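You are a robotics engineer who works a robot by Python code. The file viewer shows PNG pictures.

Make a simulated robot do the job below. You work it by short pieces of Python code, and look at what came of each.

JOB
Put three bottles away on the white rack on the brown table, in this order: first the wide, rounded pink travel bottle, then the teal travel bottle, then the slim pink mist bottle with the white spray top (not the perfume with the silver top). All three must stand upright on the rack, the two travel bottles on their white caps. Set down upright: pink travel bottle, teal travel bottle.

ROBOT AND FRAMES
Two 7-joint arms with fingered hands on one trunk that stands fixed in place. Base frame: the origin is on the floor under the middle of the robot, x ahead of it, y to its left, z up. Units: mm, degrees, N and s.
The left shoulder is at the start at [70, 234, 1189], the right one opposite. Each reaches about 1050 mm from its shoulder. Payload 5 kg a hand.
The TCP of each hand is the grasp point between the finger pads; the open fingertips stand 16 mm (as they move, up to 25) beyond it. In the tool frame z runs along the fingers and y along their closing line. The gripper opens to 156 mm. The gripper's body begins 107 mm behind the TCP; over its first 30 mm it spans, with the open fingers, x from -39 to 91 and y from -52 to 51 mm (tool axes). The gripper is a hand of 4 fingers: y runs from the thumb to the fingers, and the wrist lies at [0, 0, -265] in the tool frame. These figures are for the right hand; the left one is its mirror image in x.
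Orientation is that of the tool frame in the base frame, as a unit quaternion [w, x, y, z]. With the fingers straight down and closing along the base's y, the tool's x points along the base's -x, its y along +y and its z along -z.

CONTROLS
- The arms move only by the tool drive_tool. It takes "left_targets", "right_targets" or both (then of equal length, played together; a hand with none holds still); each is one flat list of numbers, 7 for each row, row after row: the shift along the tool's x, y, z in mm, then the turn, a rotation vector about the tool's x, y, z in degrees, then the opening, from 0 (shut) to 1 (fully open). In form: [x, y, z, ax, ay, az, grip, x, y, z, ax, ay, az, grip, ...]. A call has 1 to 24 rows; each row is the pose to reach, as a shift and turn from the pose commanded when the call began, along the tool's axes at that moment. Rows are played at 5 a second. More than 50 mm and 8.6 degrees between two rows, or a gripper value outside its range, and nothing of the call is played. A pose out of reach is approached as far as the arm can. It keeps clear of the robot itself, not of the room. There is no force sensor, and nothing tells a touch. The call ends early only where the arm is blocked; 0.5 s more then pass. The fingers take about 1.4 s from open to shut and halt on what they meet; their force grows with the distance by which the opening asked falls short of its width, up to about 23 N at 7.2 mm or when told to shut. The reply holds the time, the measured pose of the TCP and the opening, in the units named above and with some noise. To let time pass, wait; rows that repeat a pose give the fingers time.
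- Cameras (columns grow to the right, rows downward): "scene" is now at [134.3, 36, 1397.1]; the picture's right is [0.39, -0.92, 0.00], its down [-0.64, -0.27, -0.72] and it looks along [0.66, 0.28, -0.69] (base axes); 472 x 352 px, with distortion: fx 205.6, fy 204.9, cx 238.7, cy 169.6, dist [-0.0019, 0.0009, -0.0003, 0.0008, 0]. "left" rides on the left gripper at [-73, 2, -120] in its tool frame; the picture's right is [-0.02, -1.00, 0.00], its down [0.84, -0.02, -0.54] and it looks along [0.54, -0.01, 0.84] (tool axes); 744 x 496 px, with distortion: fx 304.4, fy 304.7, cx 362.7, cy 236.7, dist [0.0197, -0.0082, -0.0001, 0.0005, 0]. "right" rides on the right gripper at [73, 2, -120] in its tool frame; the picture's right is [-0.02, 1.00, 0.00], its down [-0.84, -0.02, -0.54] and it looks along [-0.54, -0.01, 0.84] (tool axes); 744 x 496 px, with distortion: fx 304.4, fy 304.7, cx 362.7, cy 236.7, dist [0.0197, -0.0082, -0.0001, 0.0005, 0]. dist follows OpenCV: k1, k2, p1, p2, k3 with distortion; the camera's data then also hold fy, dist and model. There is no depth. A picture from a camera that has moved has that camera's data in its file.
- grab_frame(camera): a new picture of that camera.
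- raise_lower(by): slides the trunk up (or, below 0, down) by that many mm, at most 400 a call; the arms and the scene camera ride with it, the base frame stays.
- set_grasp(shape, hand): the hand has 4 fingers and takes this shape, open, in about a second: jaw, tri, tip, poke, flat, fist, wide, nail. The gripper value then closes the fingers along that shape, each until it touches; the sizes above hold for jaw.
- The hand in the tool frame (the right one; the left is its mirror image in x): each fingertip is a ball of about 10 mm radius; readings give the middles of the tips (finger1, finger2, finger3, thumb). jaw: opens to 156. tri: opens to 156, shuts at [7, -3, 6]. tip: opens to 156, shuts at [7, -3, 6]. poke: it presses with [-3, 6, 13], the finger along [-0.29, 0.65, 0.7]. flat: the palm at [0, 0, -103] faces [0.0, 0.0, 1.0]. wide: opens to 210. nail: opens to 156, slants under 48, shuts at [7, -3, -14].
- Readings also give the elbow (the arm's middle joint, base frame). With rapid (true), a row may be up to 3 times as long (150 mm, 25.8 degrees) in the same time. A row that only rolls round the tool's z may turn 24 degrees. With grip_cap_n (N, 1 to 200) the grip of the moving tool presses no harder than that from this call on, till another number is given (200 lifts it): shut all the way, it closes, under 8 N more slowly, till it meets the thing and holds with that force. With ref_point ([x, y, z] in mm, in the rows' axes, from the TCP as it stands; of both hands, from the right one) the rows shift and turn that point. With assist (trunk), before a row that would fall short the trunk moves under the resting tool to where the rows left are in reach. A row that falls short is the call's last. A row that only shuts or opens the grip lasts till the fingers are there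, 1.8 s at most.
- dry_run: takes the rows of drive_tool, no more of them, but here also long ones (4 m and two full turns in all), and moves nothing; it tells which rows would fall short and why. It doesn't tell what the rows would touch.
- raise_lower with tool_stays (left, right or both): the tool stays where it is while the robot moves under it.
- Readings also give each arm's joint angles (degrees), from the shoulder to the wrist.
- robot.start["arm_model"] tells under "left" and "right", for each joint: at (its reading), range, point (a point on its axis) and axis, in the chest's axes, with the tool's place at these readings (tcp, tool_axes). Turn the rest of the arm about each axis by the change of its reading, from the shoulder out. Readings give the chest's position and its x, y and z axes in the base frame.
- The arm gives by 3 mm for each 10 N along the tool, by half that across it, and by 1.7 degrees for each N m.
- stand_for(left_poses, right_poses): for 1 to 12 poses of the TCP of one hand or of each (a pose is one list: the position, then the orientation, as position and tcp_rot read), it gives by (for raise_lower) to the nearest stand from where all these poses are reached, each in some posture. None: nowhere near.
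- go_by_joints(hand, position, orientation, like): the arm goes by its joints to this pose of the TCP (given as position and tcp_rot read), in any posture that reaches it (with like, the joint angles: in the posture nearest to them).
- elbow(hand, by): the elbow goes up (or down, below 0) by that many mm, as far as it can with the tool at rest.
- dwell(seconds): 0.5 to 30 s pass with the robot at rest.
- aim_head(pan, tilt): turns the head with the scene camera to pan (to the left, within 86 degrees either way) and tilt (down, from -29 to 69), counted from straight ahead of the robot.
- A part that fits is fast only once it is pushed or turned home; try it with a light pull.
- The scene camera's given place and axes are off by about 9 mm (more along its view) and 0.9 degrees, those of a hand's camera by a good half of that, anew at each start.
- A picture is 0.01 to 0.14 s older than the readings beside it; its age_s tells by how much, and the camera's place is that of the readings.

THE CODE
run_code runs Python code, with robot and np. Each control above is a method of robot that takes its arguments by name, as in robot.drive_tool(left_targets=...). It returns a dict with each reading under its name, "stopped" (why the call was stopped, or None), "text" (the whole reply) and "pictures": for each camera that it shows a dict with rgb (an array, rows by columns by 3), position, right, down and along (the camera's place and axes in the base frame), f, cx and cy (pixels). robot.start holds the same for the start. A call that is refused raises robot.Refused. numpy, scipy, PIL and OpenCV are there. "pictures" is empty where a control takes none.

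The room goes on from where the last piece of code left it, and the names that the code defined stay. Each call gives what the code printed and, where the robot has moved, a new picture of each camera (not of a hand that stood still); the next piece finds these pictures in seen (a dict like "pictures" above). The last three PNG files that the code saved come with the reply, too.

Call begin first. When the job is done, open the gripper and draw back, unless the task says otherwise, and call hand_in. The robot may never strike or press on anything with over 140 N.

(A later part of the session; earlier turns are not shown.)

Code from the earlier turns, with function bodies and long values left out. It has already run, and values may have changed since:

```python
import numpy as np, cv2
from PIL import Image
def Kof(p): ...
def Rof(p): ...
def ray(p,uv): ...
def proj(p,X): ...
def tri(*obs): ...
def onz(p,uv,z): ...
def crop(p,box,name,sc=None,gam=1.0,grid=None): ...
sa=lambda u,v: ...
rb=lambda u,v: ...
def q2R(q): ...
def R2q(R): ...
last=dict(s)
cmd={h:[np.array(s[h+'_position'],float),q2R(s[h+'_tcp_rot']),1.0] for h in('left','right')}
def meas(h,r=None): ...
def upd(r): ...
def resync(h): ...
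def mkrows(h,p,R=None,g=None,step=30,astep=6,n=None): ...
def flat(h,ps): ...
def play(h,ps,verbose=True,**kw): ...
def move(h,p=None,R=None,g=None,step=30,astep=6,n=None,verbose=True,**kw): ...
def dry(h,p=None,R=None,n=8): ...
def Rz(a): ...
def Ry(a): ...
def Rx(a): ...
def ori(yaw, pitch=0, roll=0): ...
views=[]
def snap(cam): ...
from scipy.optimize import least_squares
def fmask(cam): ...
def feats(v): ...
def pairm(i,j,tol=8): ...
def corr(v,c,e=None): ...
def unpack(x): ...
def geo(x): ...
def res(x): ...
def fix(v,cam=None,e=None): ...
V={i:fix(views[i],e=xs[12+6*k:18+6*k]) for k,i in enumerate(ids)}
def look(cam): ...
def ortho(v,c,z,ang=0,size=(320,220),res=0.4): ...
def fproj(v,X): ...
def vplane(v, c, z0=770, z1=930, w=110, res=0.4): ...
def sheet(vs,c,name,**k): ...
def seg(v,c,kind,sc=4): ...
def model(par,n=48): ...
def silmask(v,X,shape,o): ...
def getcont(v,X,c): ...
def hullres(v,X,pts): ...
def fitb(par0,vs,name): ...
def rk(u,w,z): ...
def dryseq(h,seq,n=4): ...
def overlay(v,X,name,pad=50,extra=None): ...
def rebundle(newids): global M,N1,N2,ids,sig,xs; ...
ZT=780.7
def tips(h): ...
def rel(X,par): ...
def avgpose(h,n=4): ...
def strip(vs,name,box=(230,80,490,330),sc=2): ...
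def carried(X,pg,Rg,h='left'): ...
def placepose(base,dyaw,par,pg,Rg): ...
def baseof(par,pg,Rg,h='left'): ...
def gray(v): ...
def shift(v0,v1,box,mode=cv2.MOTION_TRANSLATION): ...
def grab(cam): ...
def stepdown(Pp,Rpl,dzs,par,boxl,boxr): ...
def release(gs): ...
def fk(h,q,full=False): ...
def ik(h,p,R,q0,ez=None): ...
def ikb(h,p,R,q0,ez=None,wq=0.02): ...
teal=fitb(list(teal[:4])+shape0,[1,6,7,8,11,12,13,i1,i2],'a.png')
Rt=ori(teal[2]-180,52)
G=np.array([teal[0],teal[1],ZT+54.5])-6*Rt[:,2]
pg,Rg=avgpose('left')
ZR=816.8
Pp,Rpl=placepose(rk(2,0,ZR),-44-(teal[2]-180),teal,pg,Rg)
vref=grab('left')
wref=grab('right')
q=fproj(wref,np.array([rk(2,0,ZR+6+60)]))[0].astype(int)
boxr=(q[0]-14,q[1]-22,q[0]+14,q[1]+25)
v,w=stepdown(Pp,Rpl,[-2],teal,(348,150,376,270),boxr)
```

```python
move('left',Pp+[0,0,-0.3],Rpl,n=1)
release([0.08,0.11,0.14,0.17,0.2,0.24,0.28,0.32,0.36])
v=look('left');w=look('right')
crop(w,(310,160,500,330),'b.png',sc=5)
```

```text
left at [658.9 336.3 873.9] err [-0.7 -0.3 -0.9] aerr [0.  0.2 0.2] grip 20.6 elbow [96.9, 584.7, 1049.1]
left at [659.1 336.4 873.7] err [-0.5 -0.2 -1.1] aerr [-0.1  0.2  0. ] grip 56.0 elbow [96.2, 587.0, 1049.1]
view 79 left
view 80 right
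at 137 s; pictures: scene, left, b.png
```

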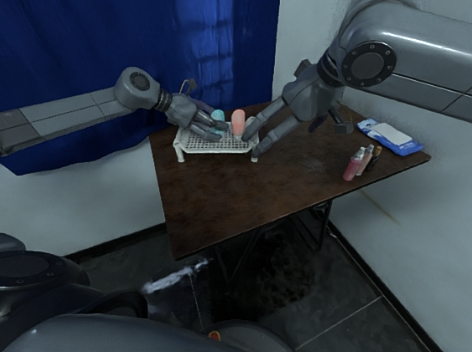

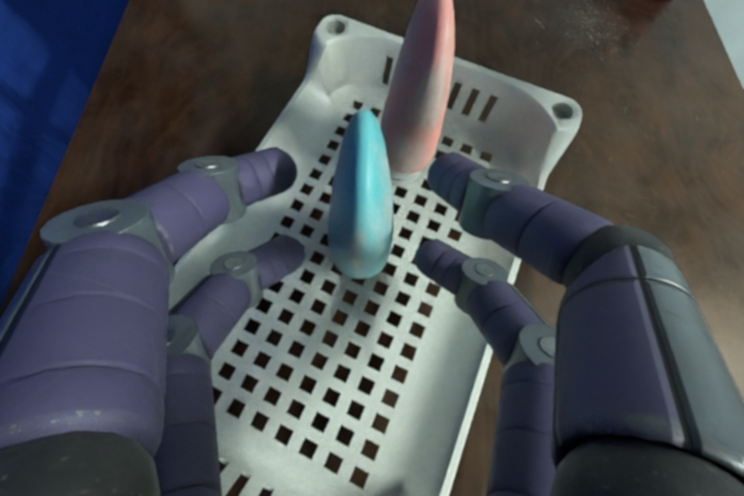

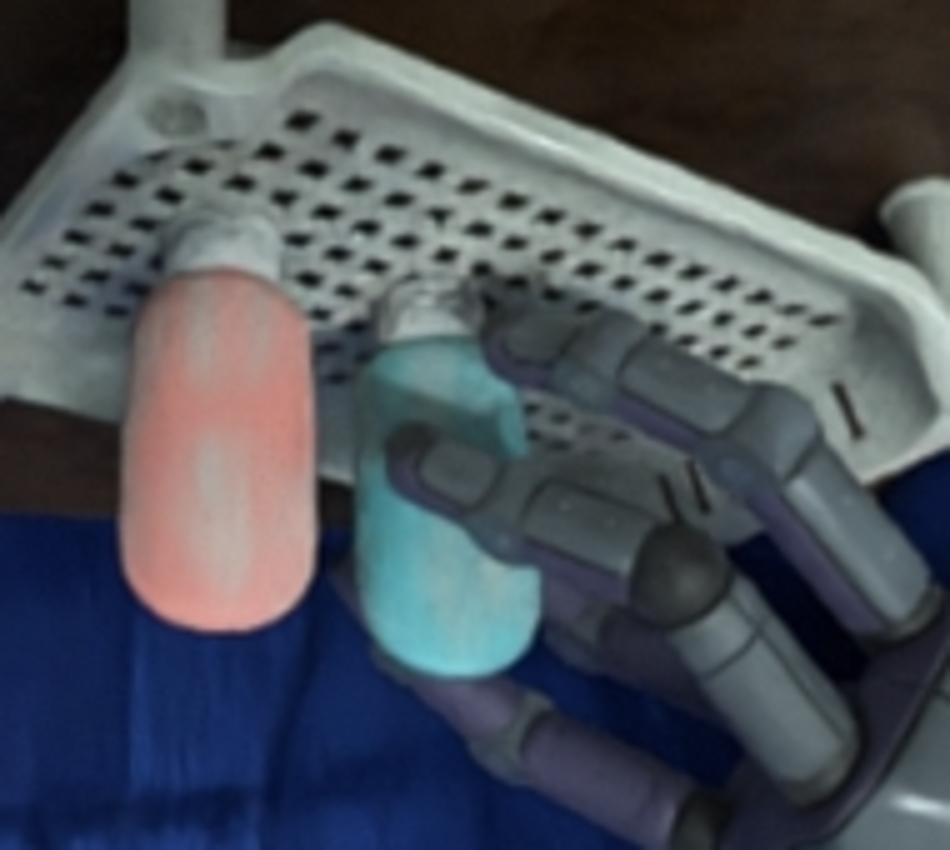

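```python
hd=Rpl[:,2].copy();hd[2]=0;hd/=np.linalg.norm(hd)
move('left',Pp-28*hd+[0,0,40],Rpl,step=10)
move('left',Pp-45*hd+[0,0,150],Rpl,step=20)
v=look('left');w=look('right')
crop(w,(280,120,530,320),'b.png',sc=4)
move('right',[510,-80,1040],ori(55,25))
move('right',[500,-300,1000],ori(48,25))
w=look('right')
mt=tri((V[10],(480,161)),(V[11],(340,193)),(V[4],(266,111)),(V[5],(471,70)));print(mt)
pf=tri((V[10],(430,156)),(V[11],(299,208)),(V[4],(262,155)),(V[5],(422,100)));print(pf)
print(tri((V[10],(378,140)),(V[11],(260,214)),(V[4],(257,188)),(V[5],(372,121))))
Image.fromarray(np.hstack([vplane(V[i],mt[0],z0=765,z1=910,res=0.25) for i in (59,len(views)-1,13)])).save('c.png')
```

```text
left at [639.1 355.2 914.1] err [-0.2 -0.7 -1. ] aerr [-0.1  0.1  0.2] grip 56.4 elbow [69.4, 583.9, 1075.7]
left at [ 626.4  368.3 1023.9] err [-0.5  0.7 -1.2] aerr [-0.1  0.3  0.2] grip 56.4 elbow [69.8, 583.6, 1079.5]
view 81 left
view 82 right
right at [ 508.3  -80.2 1038. ] err [-1.7 -0.2 -2. ] aerr [ 0.4 -0.5  0. ] grip 155.5 elbow [256.2, -525.4, 1107.2]
right at [ 499.  -300.8  996.8] err [-1.  -0.8 -3.2] aerr [ 0.1 -0.   0.2] grip 155.5 elbow [83.3, -585.7, 1055.8]
view 83 right
(array([ 670.3, -112.5,  897.4]), [0.5, 0.2, 0.1, 0.3])
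(array([ 701.9, -138.2,  891.1]), [0.1, 0.3, 0.3, 0.2])
(array([ 733.3, -169.8,  872.8]), [0.5, 0.3, 0.7, 0.6])
at 144 s; pictures: scene, right, left, b.png, c.png
```

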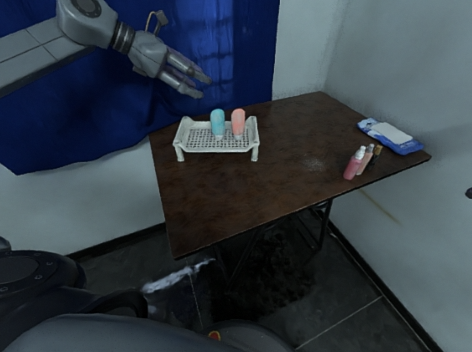

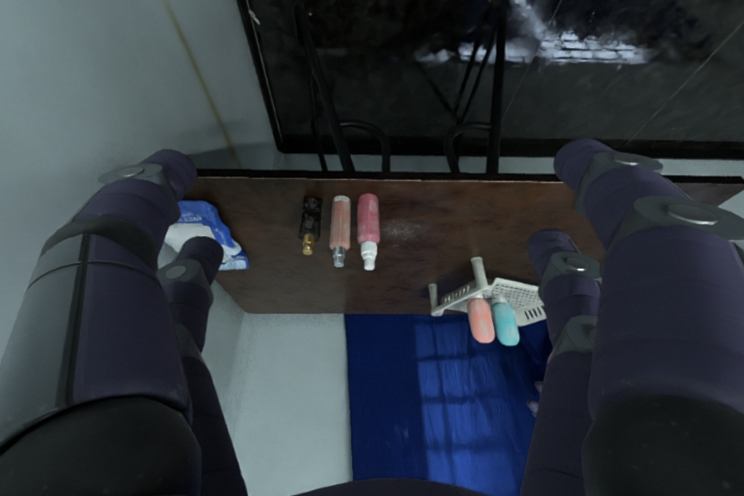

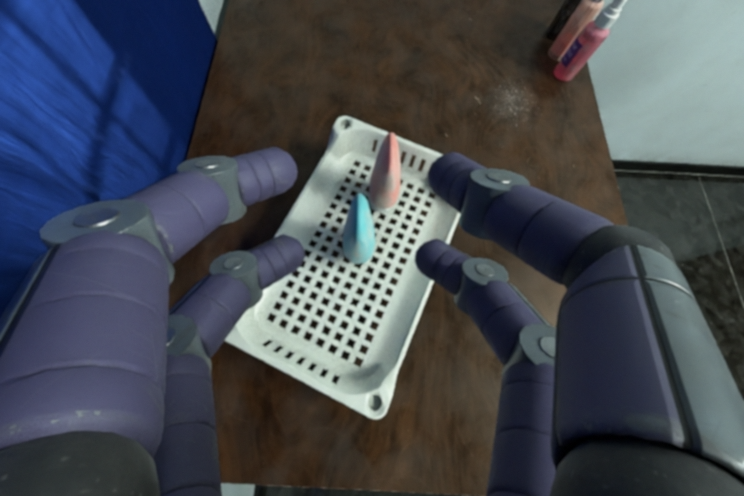

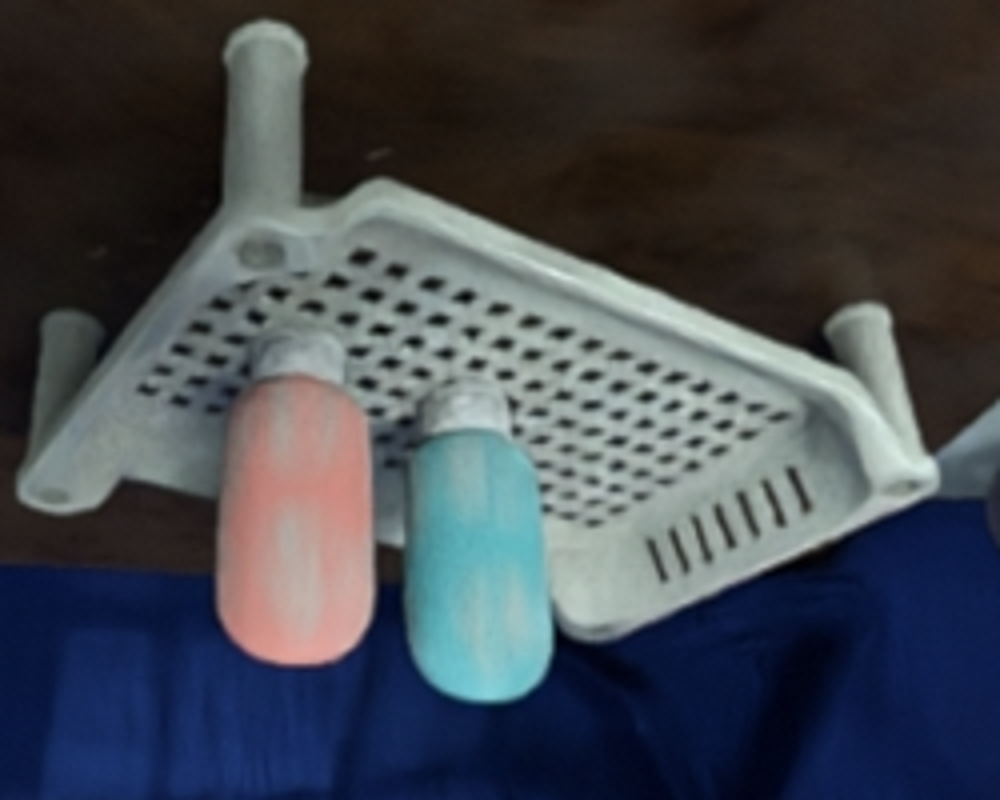

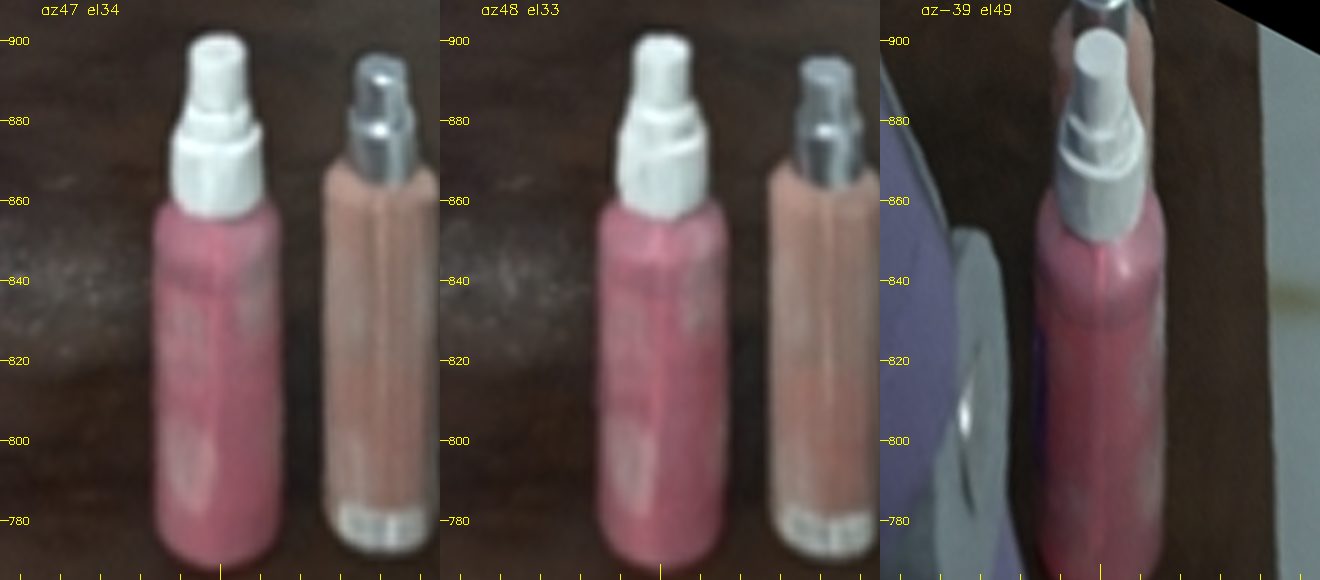

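```python
mist=np.array([670.3,-112.5,-39.])
def mistmodel(par,n=48):
    h=np.array([0,2,72,78,81,81.5,97,98,102,103,116.5]);r=np.array([14.5,15.8,15.8,14,11.3,11.3,11.3,8.5,8.5,7,7])
    t=np.linspace(0,2*np.pi,n,endpoint=False)
    return np.stack([r[:,None]*np.cos(t),r[:,None]*np.sin(t),h[:,None]+0*t],-1)+[par[0],par[1],ZT]
Rm=ori(-39,68);hdm=Rz(-39)[:,0]
G=np.array([mist[0],mist[1],ZT+68.5])-6*Rm[:,2]-0.7*hdm
Pm,Rmp=placepose(rk(-62,0,ZR),-40+39,mist,G,Rm)
print(dryseq('left',[([620,120,1030],ori(-40,62)),(G-65*Rm[:,2]+[0,0,50],Rm),(G,Rm),(G+[0,0,170],Rm),(Pm+[0,0,135],Rmp),(Pm,Rmp)]))
move('left',[620,120,1030],ori(-40,62),g=0.42)
move('left',G-65*Rm[:,2]+[0,0,50],Rm,step=25);look('left')
move('left',G-60*Rm[:,2],Rm,step=12);v=look('left');w=look('right')
print(last['left_joint angles'])
overlay(v,mistmodel(mist),'a.png',pad=90,extra=tips('left'));overlay(w,mistmodel(mist),'b.png',pad=70,extra=tips('left'));
```

```text
every row is in reach
left fingertips at the last pose, as now bent (base frame): [[668.0, 416.0, 905.0], [656.0, 426.0, 864.0], [607.0, 369.0, 864.0], [619.0, 358.0, 905.0]]
left at [ 619.1  118.3 1030.4] err [-0.9 -1.7  0.4] aerr [0.  0.1 0.3] grip 65.4 elbow [183.1, 564.0, 987.3]
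left at [619.8 -70.  926.1] err [1.2 0.6 0.3] aerr [-0.  -0.   0.4] grip 65.4 elbow [292.4, 466.2, 894.3]
view 84 left
left at [621.  -74.5 874.8] err [-1.2 -1.   0.9] aerr [-0.1 -0.   0.2] grip 65.4 elbow [278.5, 469.3, 878.4]
view 85 left
view 86 right
[47.7, 45.5, -51.2, 124.2, -144.0, 48.9, -56.7]
at 150 s; pictures: scene, left, a.png, b.png
```

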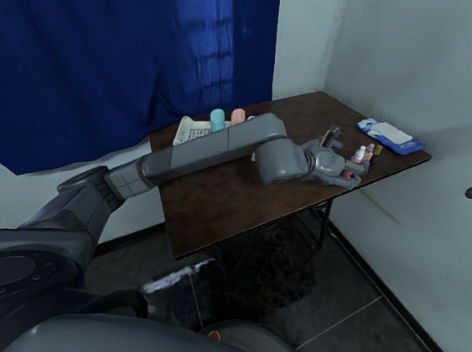

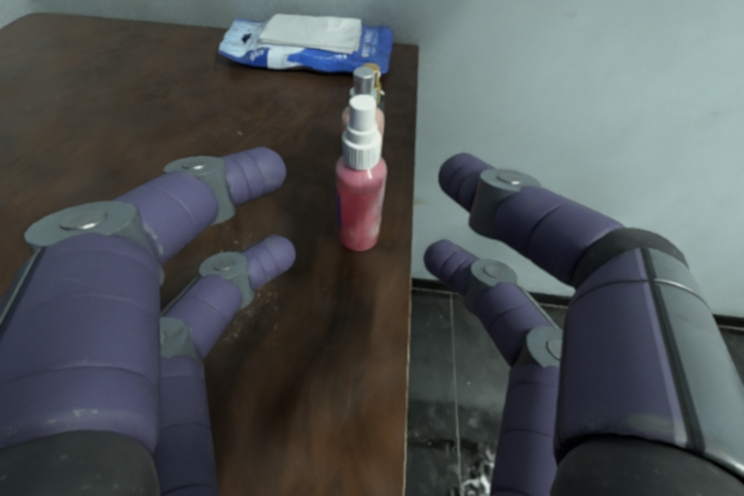

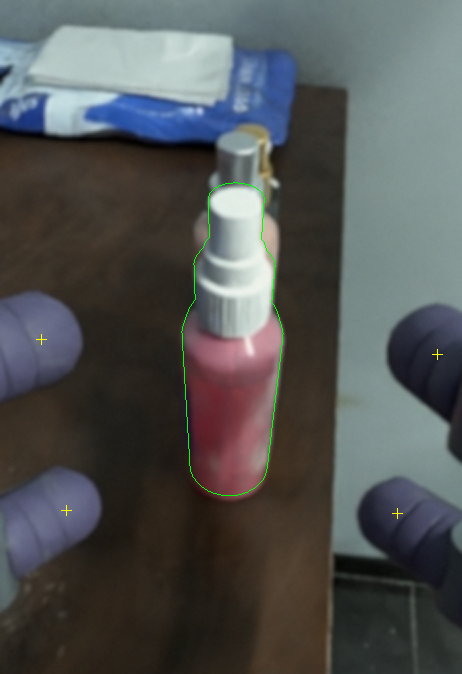

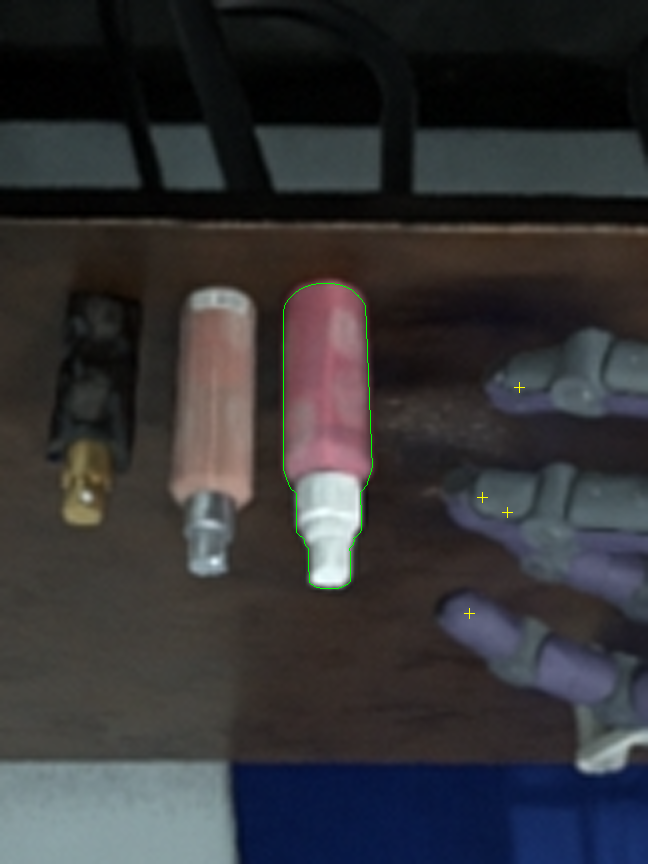

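```python
move('left',G-25*Rm[:,2],Rm,step=10)
move('left',G,Rm,step=7)
move('left',g=0.31,n=3)
print(last['left_joint angles']);print(rel(tips('left'),mist))
v=look('left');w=look('right')
overlay(v,mistmodel(mist),'a.png',pad=70,extra=tips('left'));overlay(w,mistmodel(mist),'b.png',pad=50,extra=tips('left'));
```

```text
left at [647.3 -94.5 861.4] err [-0.1 -0.5  0.6] aerr [-0.   0.1  0.2] grip 65.4 elbow [295.6, 445.9, 867.6]
left at [ 666.4 -109.7  853. ] err [ 1.  -1.1  1.6] aerr [-0.   0.1  0.2] grip 65.4 elbow [304.2, 425.8, 863.0]
left at [ 666.2 -109.9  853. ] err [ 0.8 -1.3  1.6] aerr [-0.   0.   0.4] grip 48.4 elbow [305.7, 424.3, 859.2]
[49.4, 37.5, -54.2, 114.2, -146.7, 46.7, -59.0]
[[  7.4  33.1  90. ]
 [ -7.7  32.4  50. ]
 [ -7.3 -32.6  49.5]
 [  9.3 -33.8  90.5]]
view 87 left
view 88 right
at 154 s; pictures: scene, left, a.png, b.png
```

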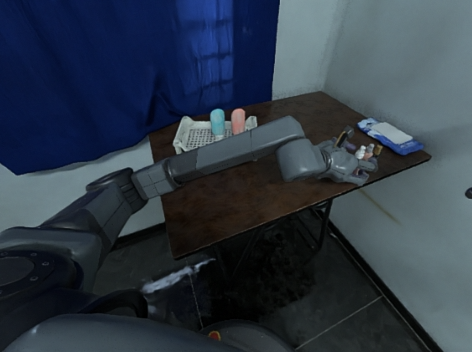

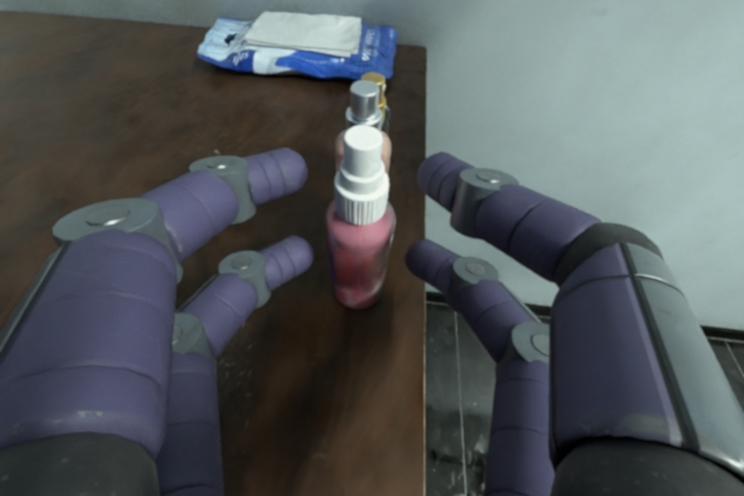

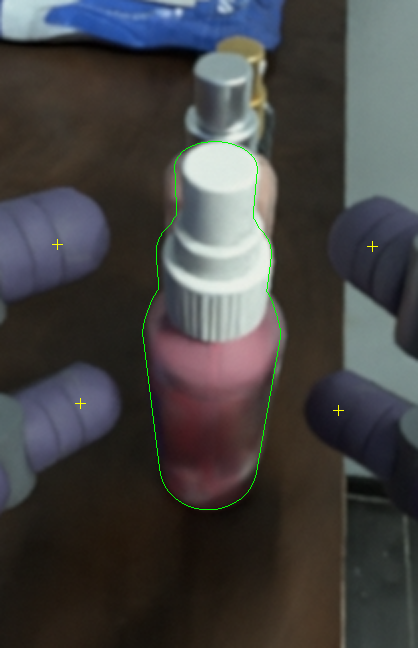

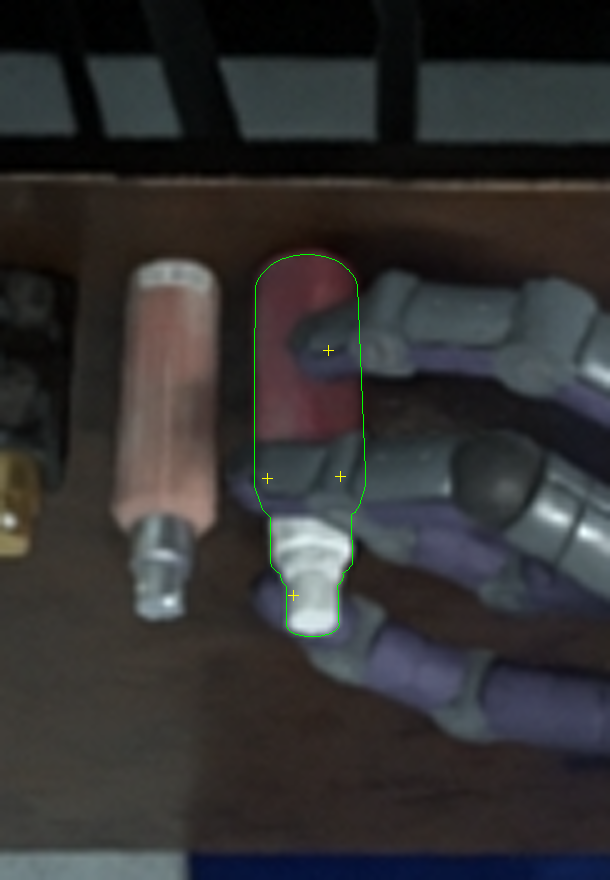

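```python
G=G-1.0*hdm+[0,0,-1]
move('left',G,Rm,n=2);va=look('left');wa=look('right')
r=move('left',g=0.0,n=1,grip_cap_n=7);print(r['left_fingertips'])
print(rel(tips('left'),mist))
v0=look('left');w=look('right')
strip([va,v0],'a.png',sc=3);overlay(w,mistmodel(mist),'b.png',pad=50,extra=tips('left'));
```

```text
left at [ 665.2 -108.3  851.3] err [ 0.5 -0.4  0.9] aerr [-0.   0.   0.4] grip 48.9 elbow [306.7, 426.5, 860.8]
view 89 left
view 90 right
left at [ 665.  -108.3  851.3] err [ 0.3 -0.4  0.9] aerr [-0.   0.1  0.2] grip 19.8 elbow [306.7, 426.5, 860.8]
[[-22.3, 15.1, 5.5], [22.0, 21.1, 6.2], [21.9, -21.9, 5.6], [-22.2, -18.0, 5.7]]
[[  6.6  15.1  89.2]
 [ -9.3  21.   47.9]
 [ -9.7 -22.   48.2]
 [  6.9 -18.   89.1]]
view 91 left
view 92 right
at 157 s; pictures: scene, left, a.png, b.png
```

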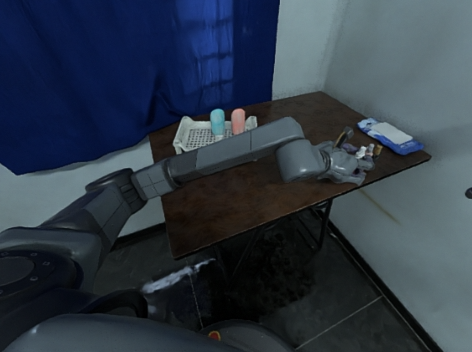

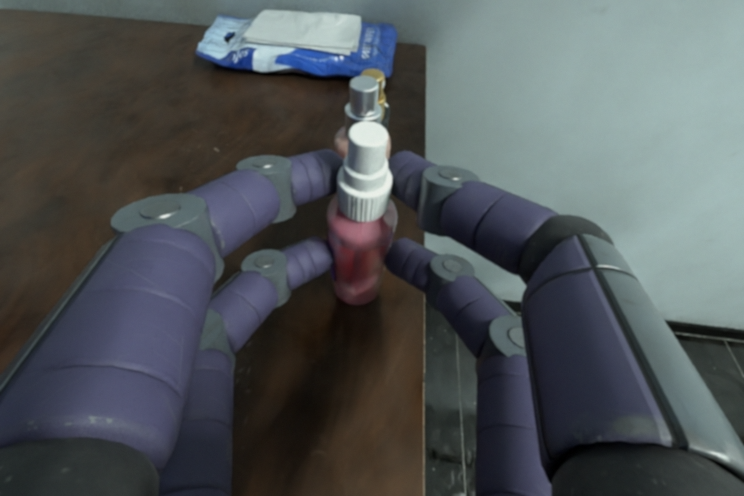

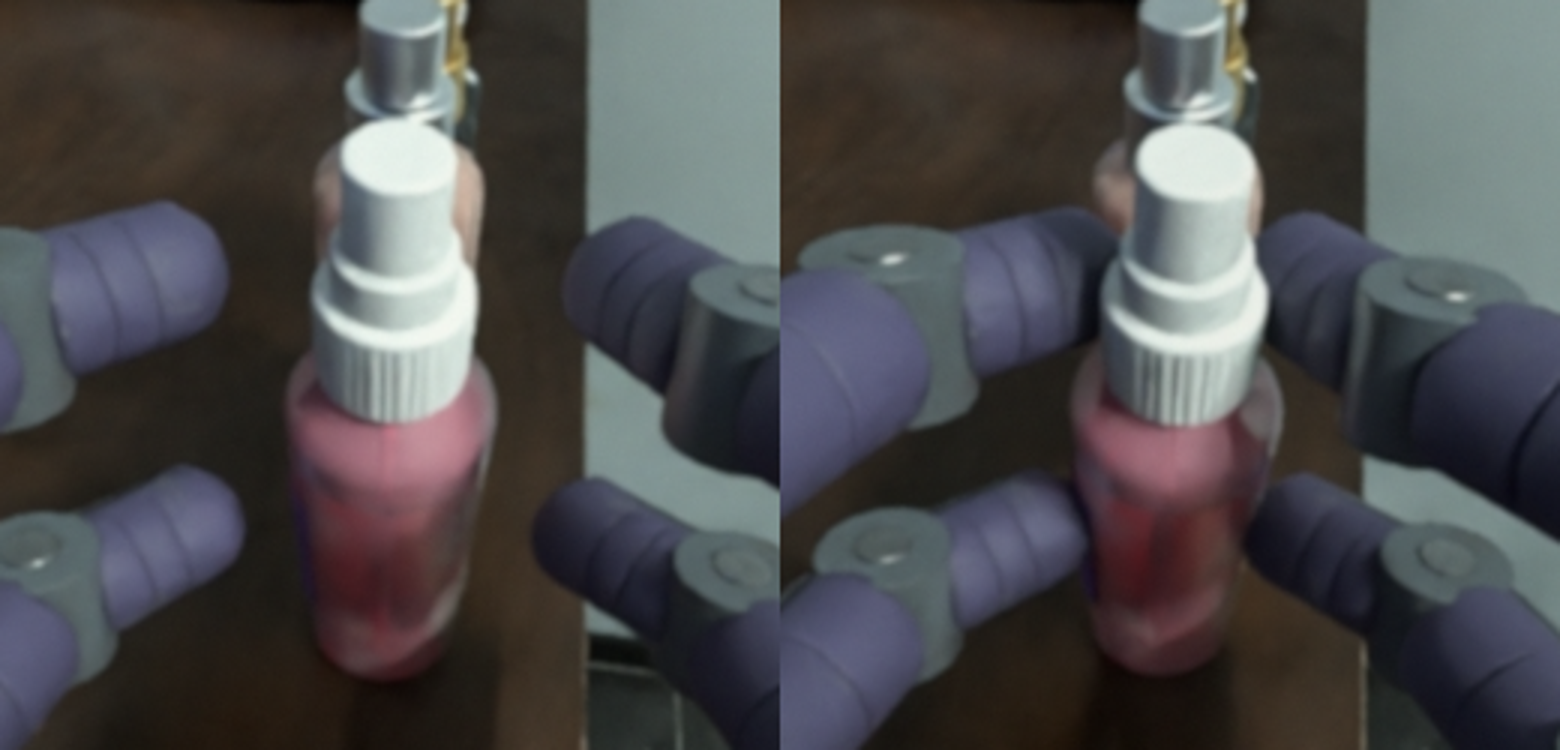

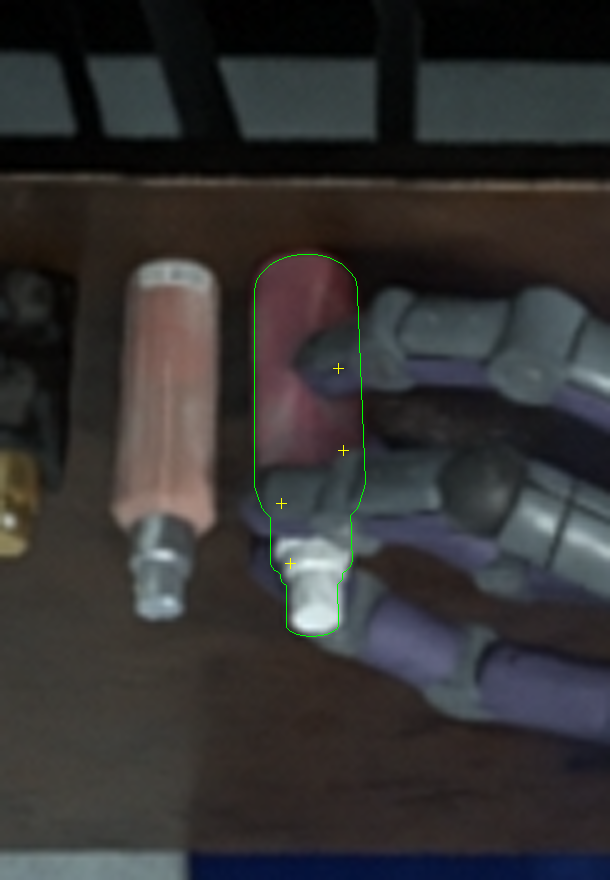

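```python
r=move('left',g=0.0,n=2,grip_cap_n=10)
pg,Rg=avgpose('left');print(pg)
v0=look('left')
move('left',G+[0,0,18]-4*hdm,step=5);v1=look('left');w=look('right');print(last['left_fingertips'])
strip([va,v0,v1],'a.png');overlay(w,carried(mistmodel(mist),pg,Rg),'b.png',pad=50);
```

```text
left at [ 665.1 -108.2  851.3] err [ 0.4 -0.3  0.9] aerr [-0.1  0.1  0.1] grip 19.8 elbow [304.4, 427.4, 862.9]
[ 665.1 -108.2  851.3]
view 93 left
left at [ 661.6 -106.4  868.2] err [ 0.1 -1.  -0.2] aerr [-0.   0.1  0.2] grip 17.5 elbow [306.4, 424.9, 866.6]
view 94 left
view 95 right
[[-22.2, 4.9, 1.9], [21.5, 16.0, 4.9], [22.0, -15.6, 3.8], [-21.8, -11.1, 2.5]]
at 159 s; pictures: scene, left, a.png, b.png
```

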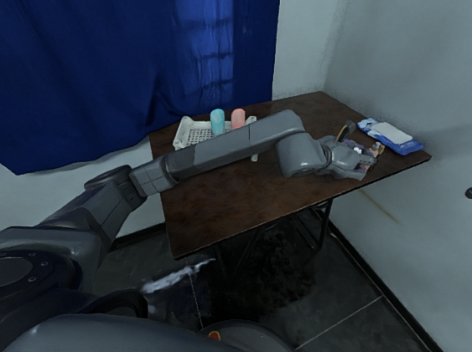

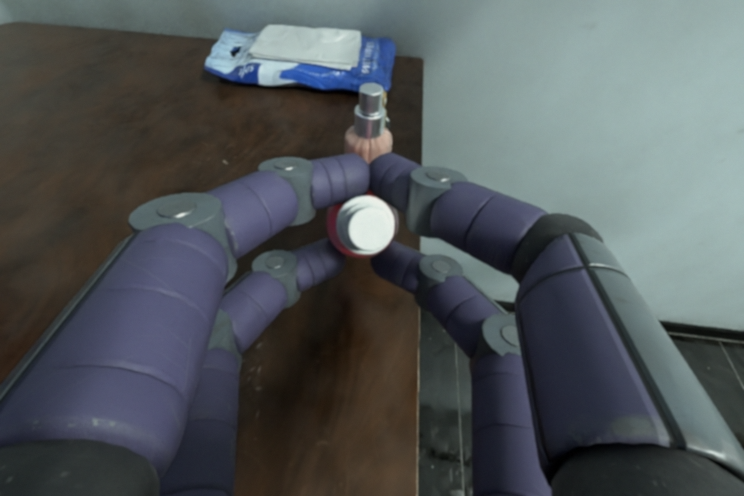

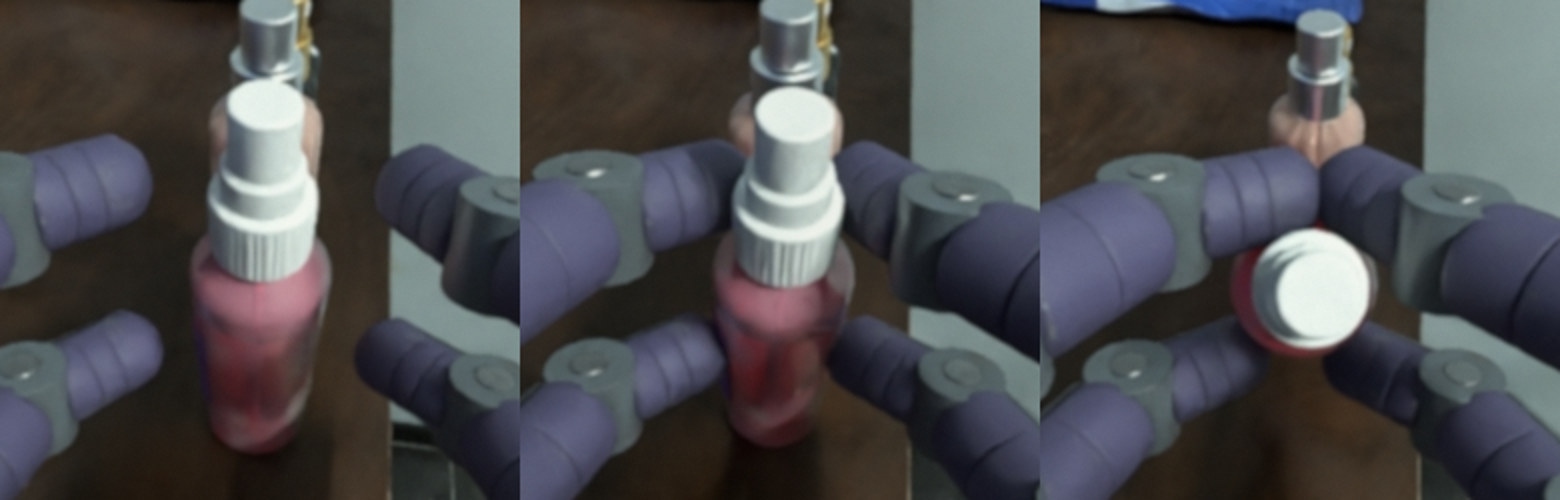

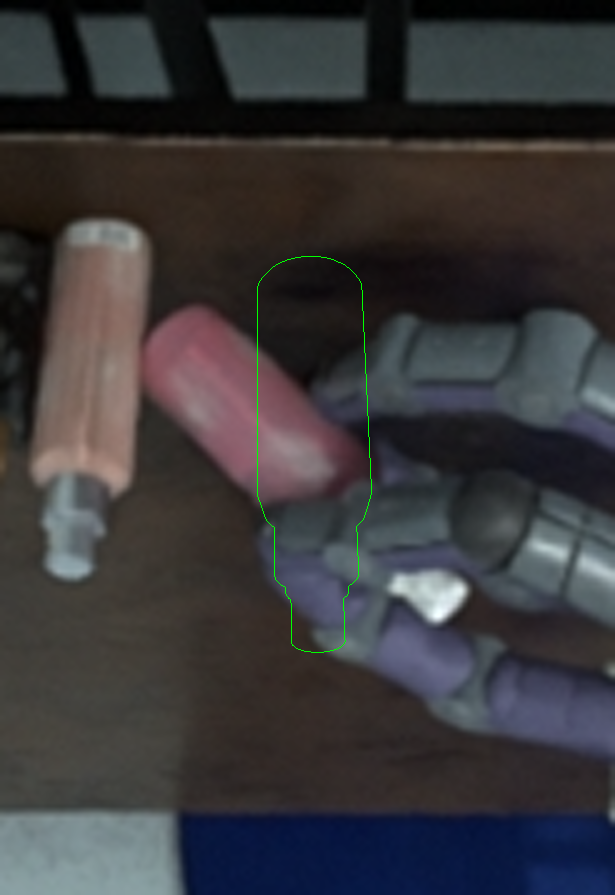

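```python
w2=look('right');v2=look('left');sc_=snap('scene')
print(last['left_fingertips'],last['left_grip_width'])
def side(v,c,ang,u0=-90,u1=110,z0=765,z1=925,res=0.2):
    rt=Rz(ang)[:,0];u,z=np.meshgrid(np.arange(u0,u1,res),np.arange(z1,z0,-res))
    X=np.stack([c[0]+u*rt[0],c[1]+u*rt[1],z],-1)
    uv=fproj(v,X.reshape(-1,3)).reshape(u.shape+(2,)).astype(np.float32)
    im=cv2.remap((255*(v['rgb']/255.)**.75).astype(np.uint8),uv[...,0],uv[...,1],cv2.INTER_CUBIC)
    for zz in range(int(z0//10+1)*10,int(z1),10):
        y=int((z1-zz)/res);cv2.line(im,(0,y),(8,y),(255,255,0),1);cv2.putText(im,str(zz),(8,y+4),0,.35,(255,255,0),1)
    for uu in range(int(u0//10+1)*10,int(u1),10):
        x=int((uu-u0)/res);cv2.line(im,(x,im.shape[0]-6),(x,im.shape[0]),(255,255,0),1);cv2.putText(im,str(uu),(x-8,im.shape[0]-10),0,.35,(255,255,0),1)
    return im
Image.fromarray(side(V[86],mist,-39)).save('a.png')
Image.fromarray(side(w2,mist,-39)).save('b.png')
print(rel(tips('left'),mist))
crop(v2,(290,60,440,300),'c.png',sc=4)
```

```text
view 96 right
view 97 left
[[-22.2, 4.9, 1.9], [21.5, 16.0, 4.9], [22.0, -15.6, 3.8], [-21.8, -11.1, 2.5]] 17.5
[[ -0.5   4.2 107.4]
 [-14.2  15.2  65.7]
 [-15.3 -16.4  65.7]
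 [ -0.1 -11.8 106.8]]
at 159 s; pictures: a.png, b.png, c.png
```

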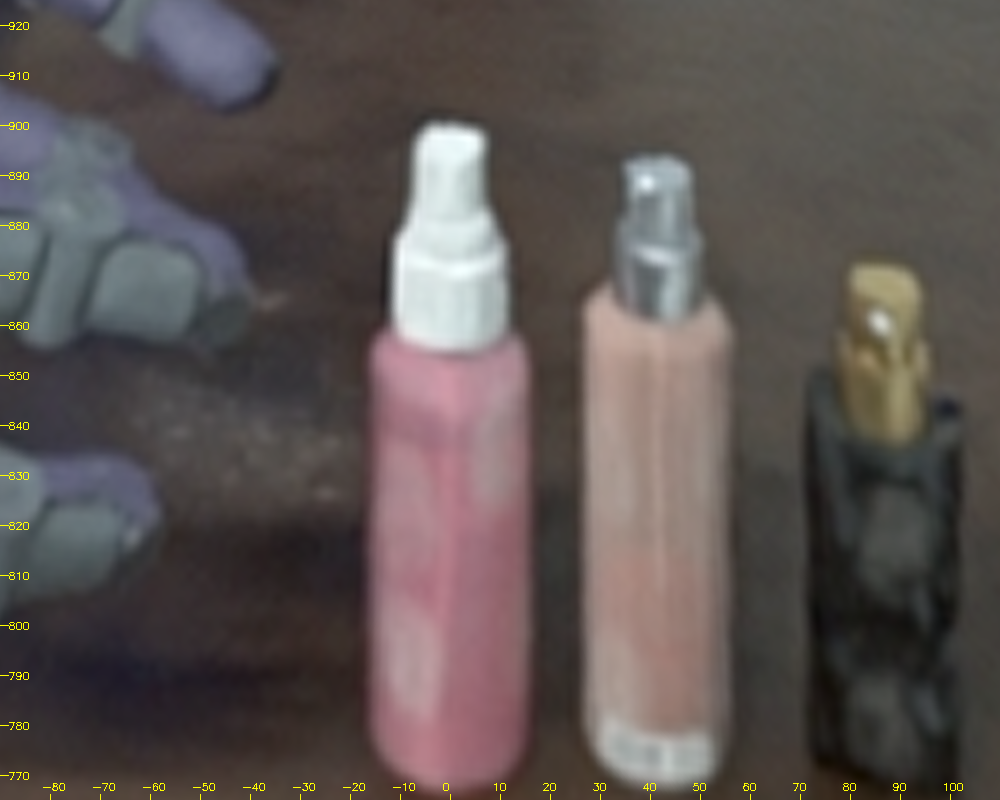

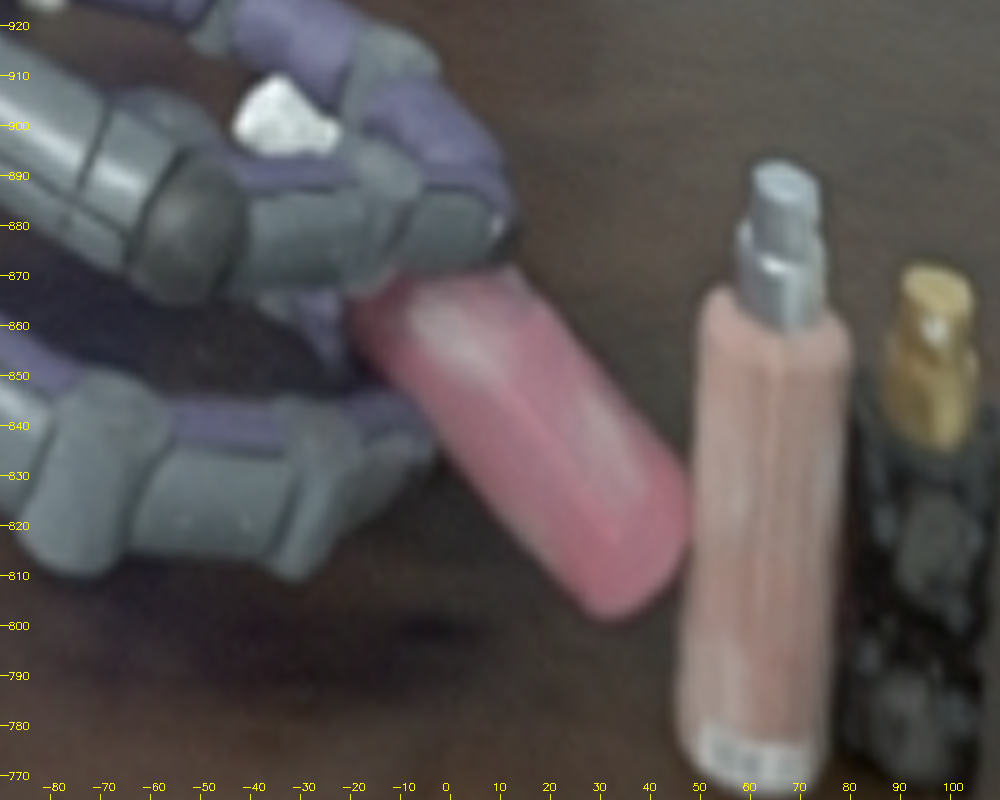

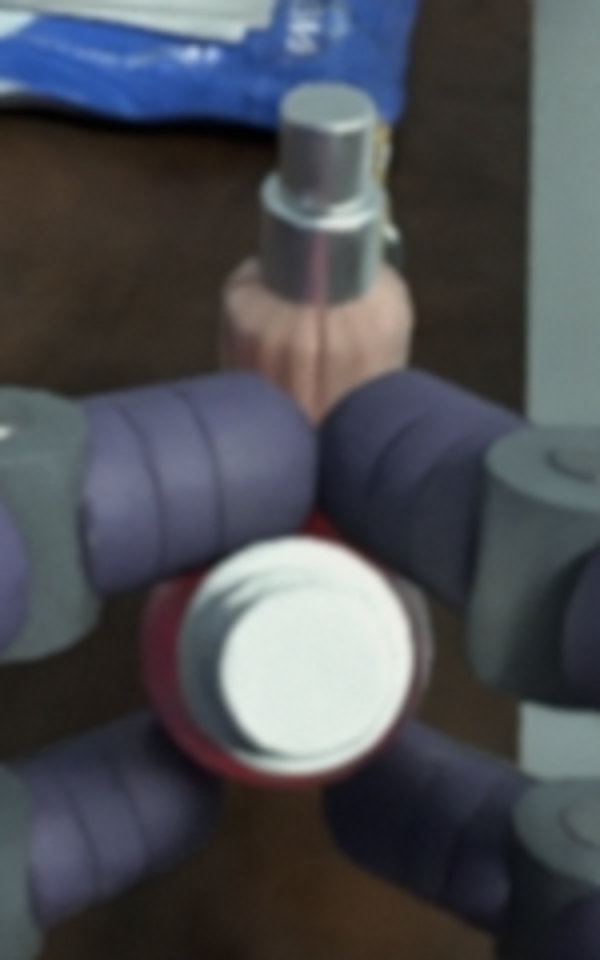

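```python
p0=cmd['left'][0].copy()
move('left',p0-12*hdm,step=1.5)
print(last['left_fingertips'])
w=look('right');v=look('left')
Image.fromarray(side(w,mist,-39,u0=-80,u1=120)).save('b.png')
```

```text
left at [653.6 -98.7 869.3] err [ 1.4 -0.8  0.9] aerr [-0.   0.1  0.2] grip 14.7 elbow [304.9, 439.0, 865.9]
[[-22.2, 5.5, 2.5], [21.8, 11.0, 3.3], [21.9, -10.1, 1.9], [-22.1, -12.0, 3.9]]
view 99 right
view 100 left
at 162 s; pictures: scene, left, b.png
```

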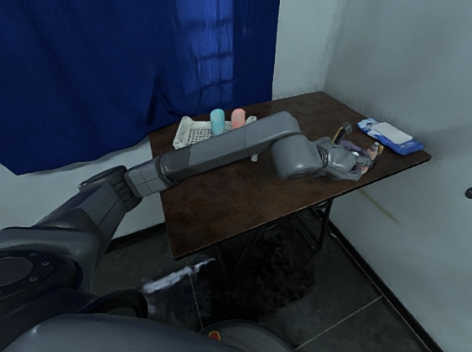

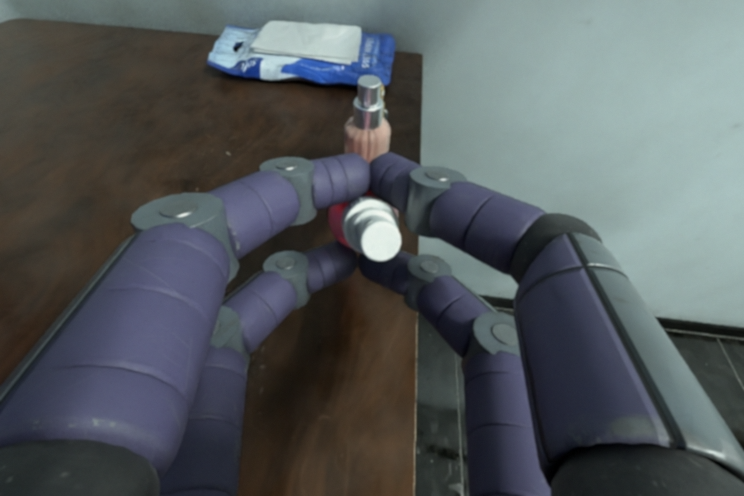

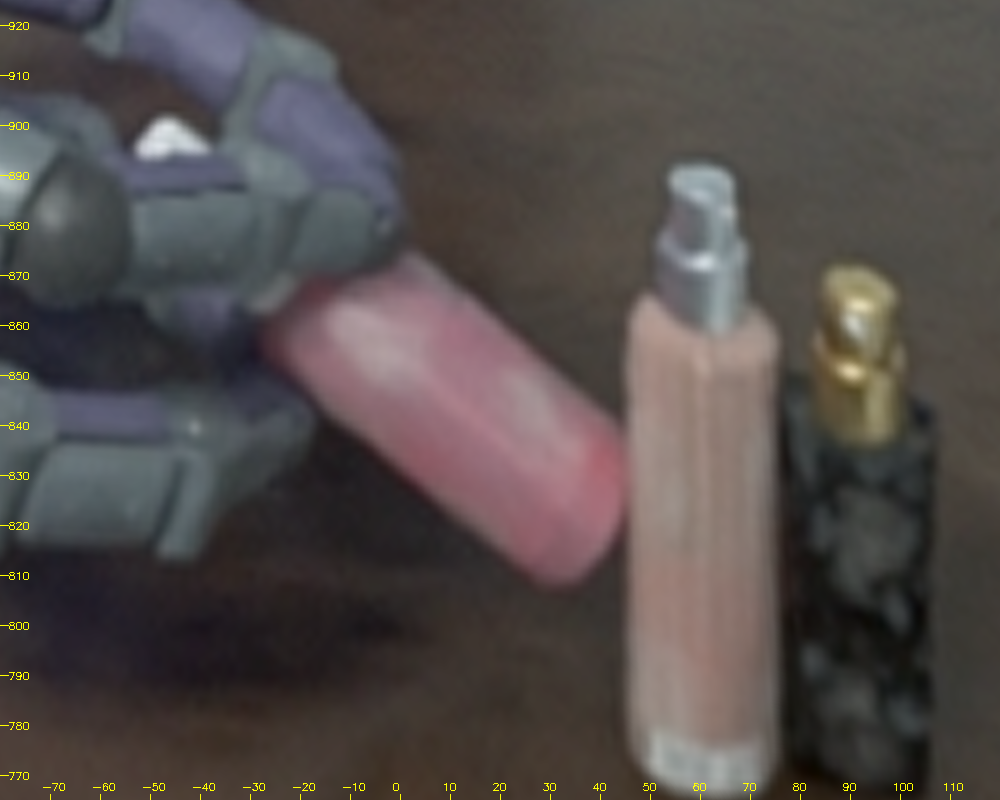

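```python
PH=np.array([0,2,72,78,81,81.5,97,98,102,103,116.5]);PR=np.array([14.0,15.8,15.8,14,11.3,11.3,11.3,8.5,8.5,7,7])
poly=np.r_[[[0,0]],np.c_[PR,PH],[[0,116.5]]]
def sdf2(r,h):
    Pt=np.stack([r,h],-1)[...,None,:];a=poly[:-1];b=poly[1:];ab=b-a
    t=np.clip(((Pt-a)*ab).sum(-1)/(ab*ab).sum(-1),0,1);d=np.linalg.norm(Pt-a-t[...,None]*ab,axis=-1).min(-1)
    ins=(h>0)&(h<116.5)&(r<np.interp(h,PH,PR));return np.where(ins,-d,d)
def axis_of(x): return Rz(-39)@Ry(-x[3])@Rx(x[4])   # x[3]: top leans back to the hand, x[4]: top leans right
def raysdf(x,v,uv):
    o,d=ray(v,uv);A=axis_of(x)[:,2];c=x[:3]+58*A;t=(c-o)@d+np.linspace(-90,90,361)
    X=o+t[:,None]*d-x[:3];h=X@A;r=np.linalg.norm(X-h[:,None]*A,axis=1);return sdf2(r,h).min()
def sidepx(v,px,c=mist,ang=-39,u0=-80,z1=925,res=.2):
    rt=Rz(ang)[:,0];u=u0+px[0]*res;return fproj(v,np.array([[c[0]+u*rt[0],c[1]+u*rt[1],z1-px[1]*res]]))[0]
def posed(x): 
    t=np.linspace(0,2*np.pi,48,endpoint=False)
    return np.stack([PR[:,None]*np.cos(t),PR[:,None]*np.sin(t),PH[:,None]+0*t],-1)@axis_of(x).T+x[:3]
obs=[(w,sidepx(w,p)) for p in[(420,256),(520,348),(600,413),(275,362),(400,465),(520,568),(560,586),(598,562),(620,525),(165,118),(137,148)]]+[(v,(327,220))]
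def f(x):
    top=x[:3]+116.5*axis_of(x)[:,2]
    return np.r_[[raysdf(x,a,b) for a,b in obs],(fproj(v,top[None])[0]-[382,241])*.5]
so=least_squares(f,np.r_[mist[:2]+37*hdm[:2],817,50,5],diff_step=None,x_scale=1);xb=so.x
print(xb,so.fun);B=posed(xb).reshape(-1,3);low=B[B[:,2].argmin()];print('lowest',low,rel(low,mist))
print('tips in bottle frame',(tips('left')-xb[:3])@axis_of(xb))
overlay(w,posed(xb),'a.png',pad=40);overlay(v,posed(xb),'b.png',pad=60,extra=tips('left'));
print('edge',onz(v,(421,60),ZT),onz(v,(415,480),ZT),rel(np.array([onz(v,(421,60),ZT),onz(v,(415,480),ZT)]),mist))
```

```text
[ 702.2 -132.   820.8   48.4    5.8] [ 1.  -0.5 -0.4 -1.  -0.6  0.3  0.6  0.5  0.2  0.5  0.3  1.6 -1.  -0.7]
lowest [ 691.7 -126.4  810.3] [25.3  2.7 29.6]
tips in bottle frame [[ 18.9   9.1  80.7]
 [-22.3  12.9  64.7]
 [-22.8  -8.   68.1]
 [ 19.4  -8.5  81.1]]
edge [ 870.9 -371.8  780.7] [559.1 -64.1 780.7] [[ 319.1  -75.3    0. ]
 [-116.9  -32.4    0. ]]
at 162 s; pictures: a.png, b.png
```

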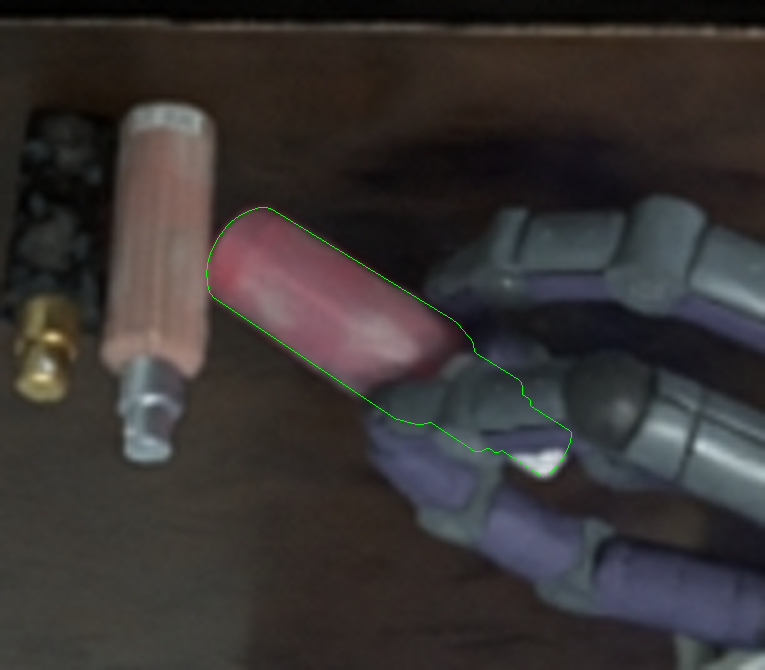

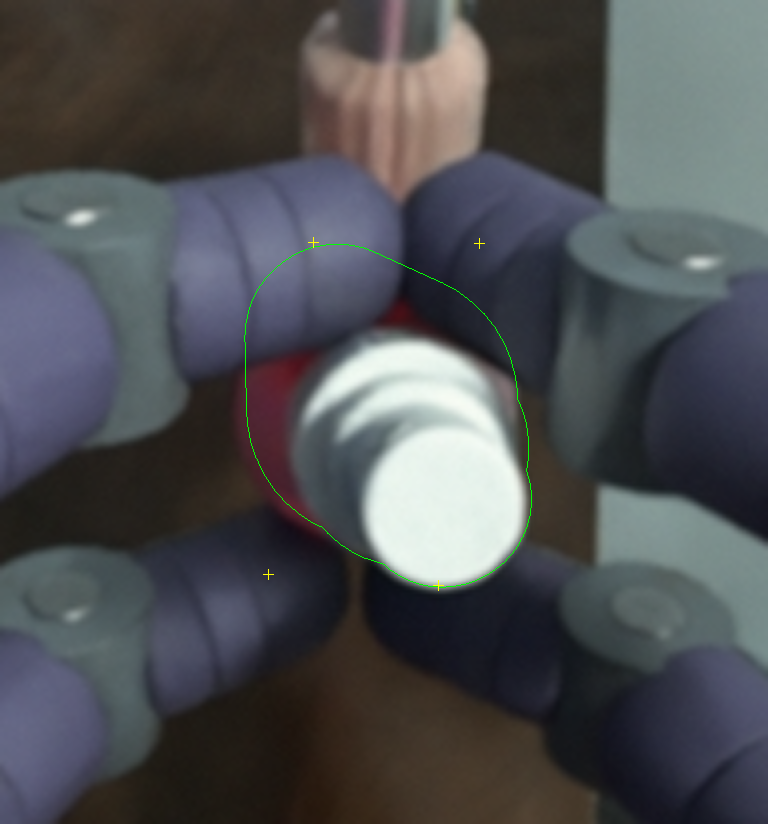

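```python
lft=Rz(-39)[:,1]
pg,Rg=avgpose('left');vh=v
p0=cmd['left'][0].copy()
move('left',p0-16*hdm+8*lft+[0,0,-16],step=3)
print(last['left_fingertips'])
w=look('right');v=look('left')
print(shift(vh,v,(350,205,405,262)))
overlay(w,carried(posed(xb),pg,Rg),'a.png',pad=50);strip([vh,v],'b.png',box=(290,130,440,300),sc=4)
```

```text
left at [646.  -81.7 853.6] err [ 1.2 -0.1  1.2] aerr [-0.   0.1  0.2] grip 0.0 elbow [283.3, 452.5, 868.4]
[[-22.0, 7.9, 6.4], [21.0, 8.3, 5.6], [22.3, -9.8, 7.2], [-21.2, -7.0, 7.5]]
view 101 right
view 102 left
[-19.5  -9.5]
at 164 s; pictures: scene, left, a.png, b.png
```

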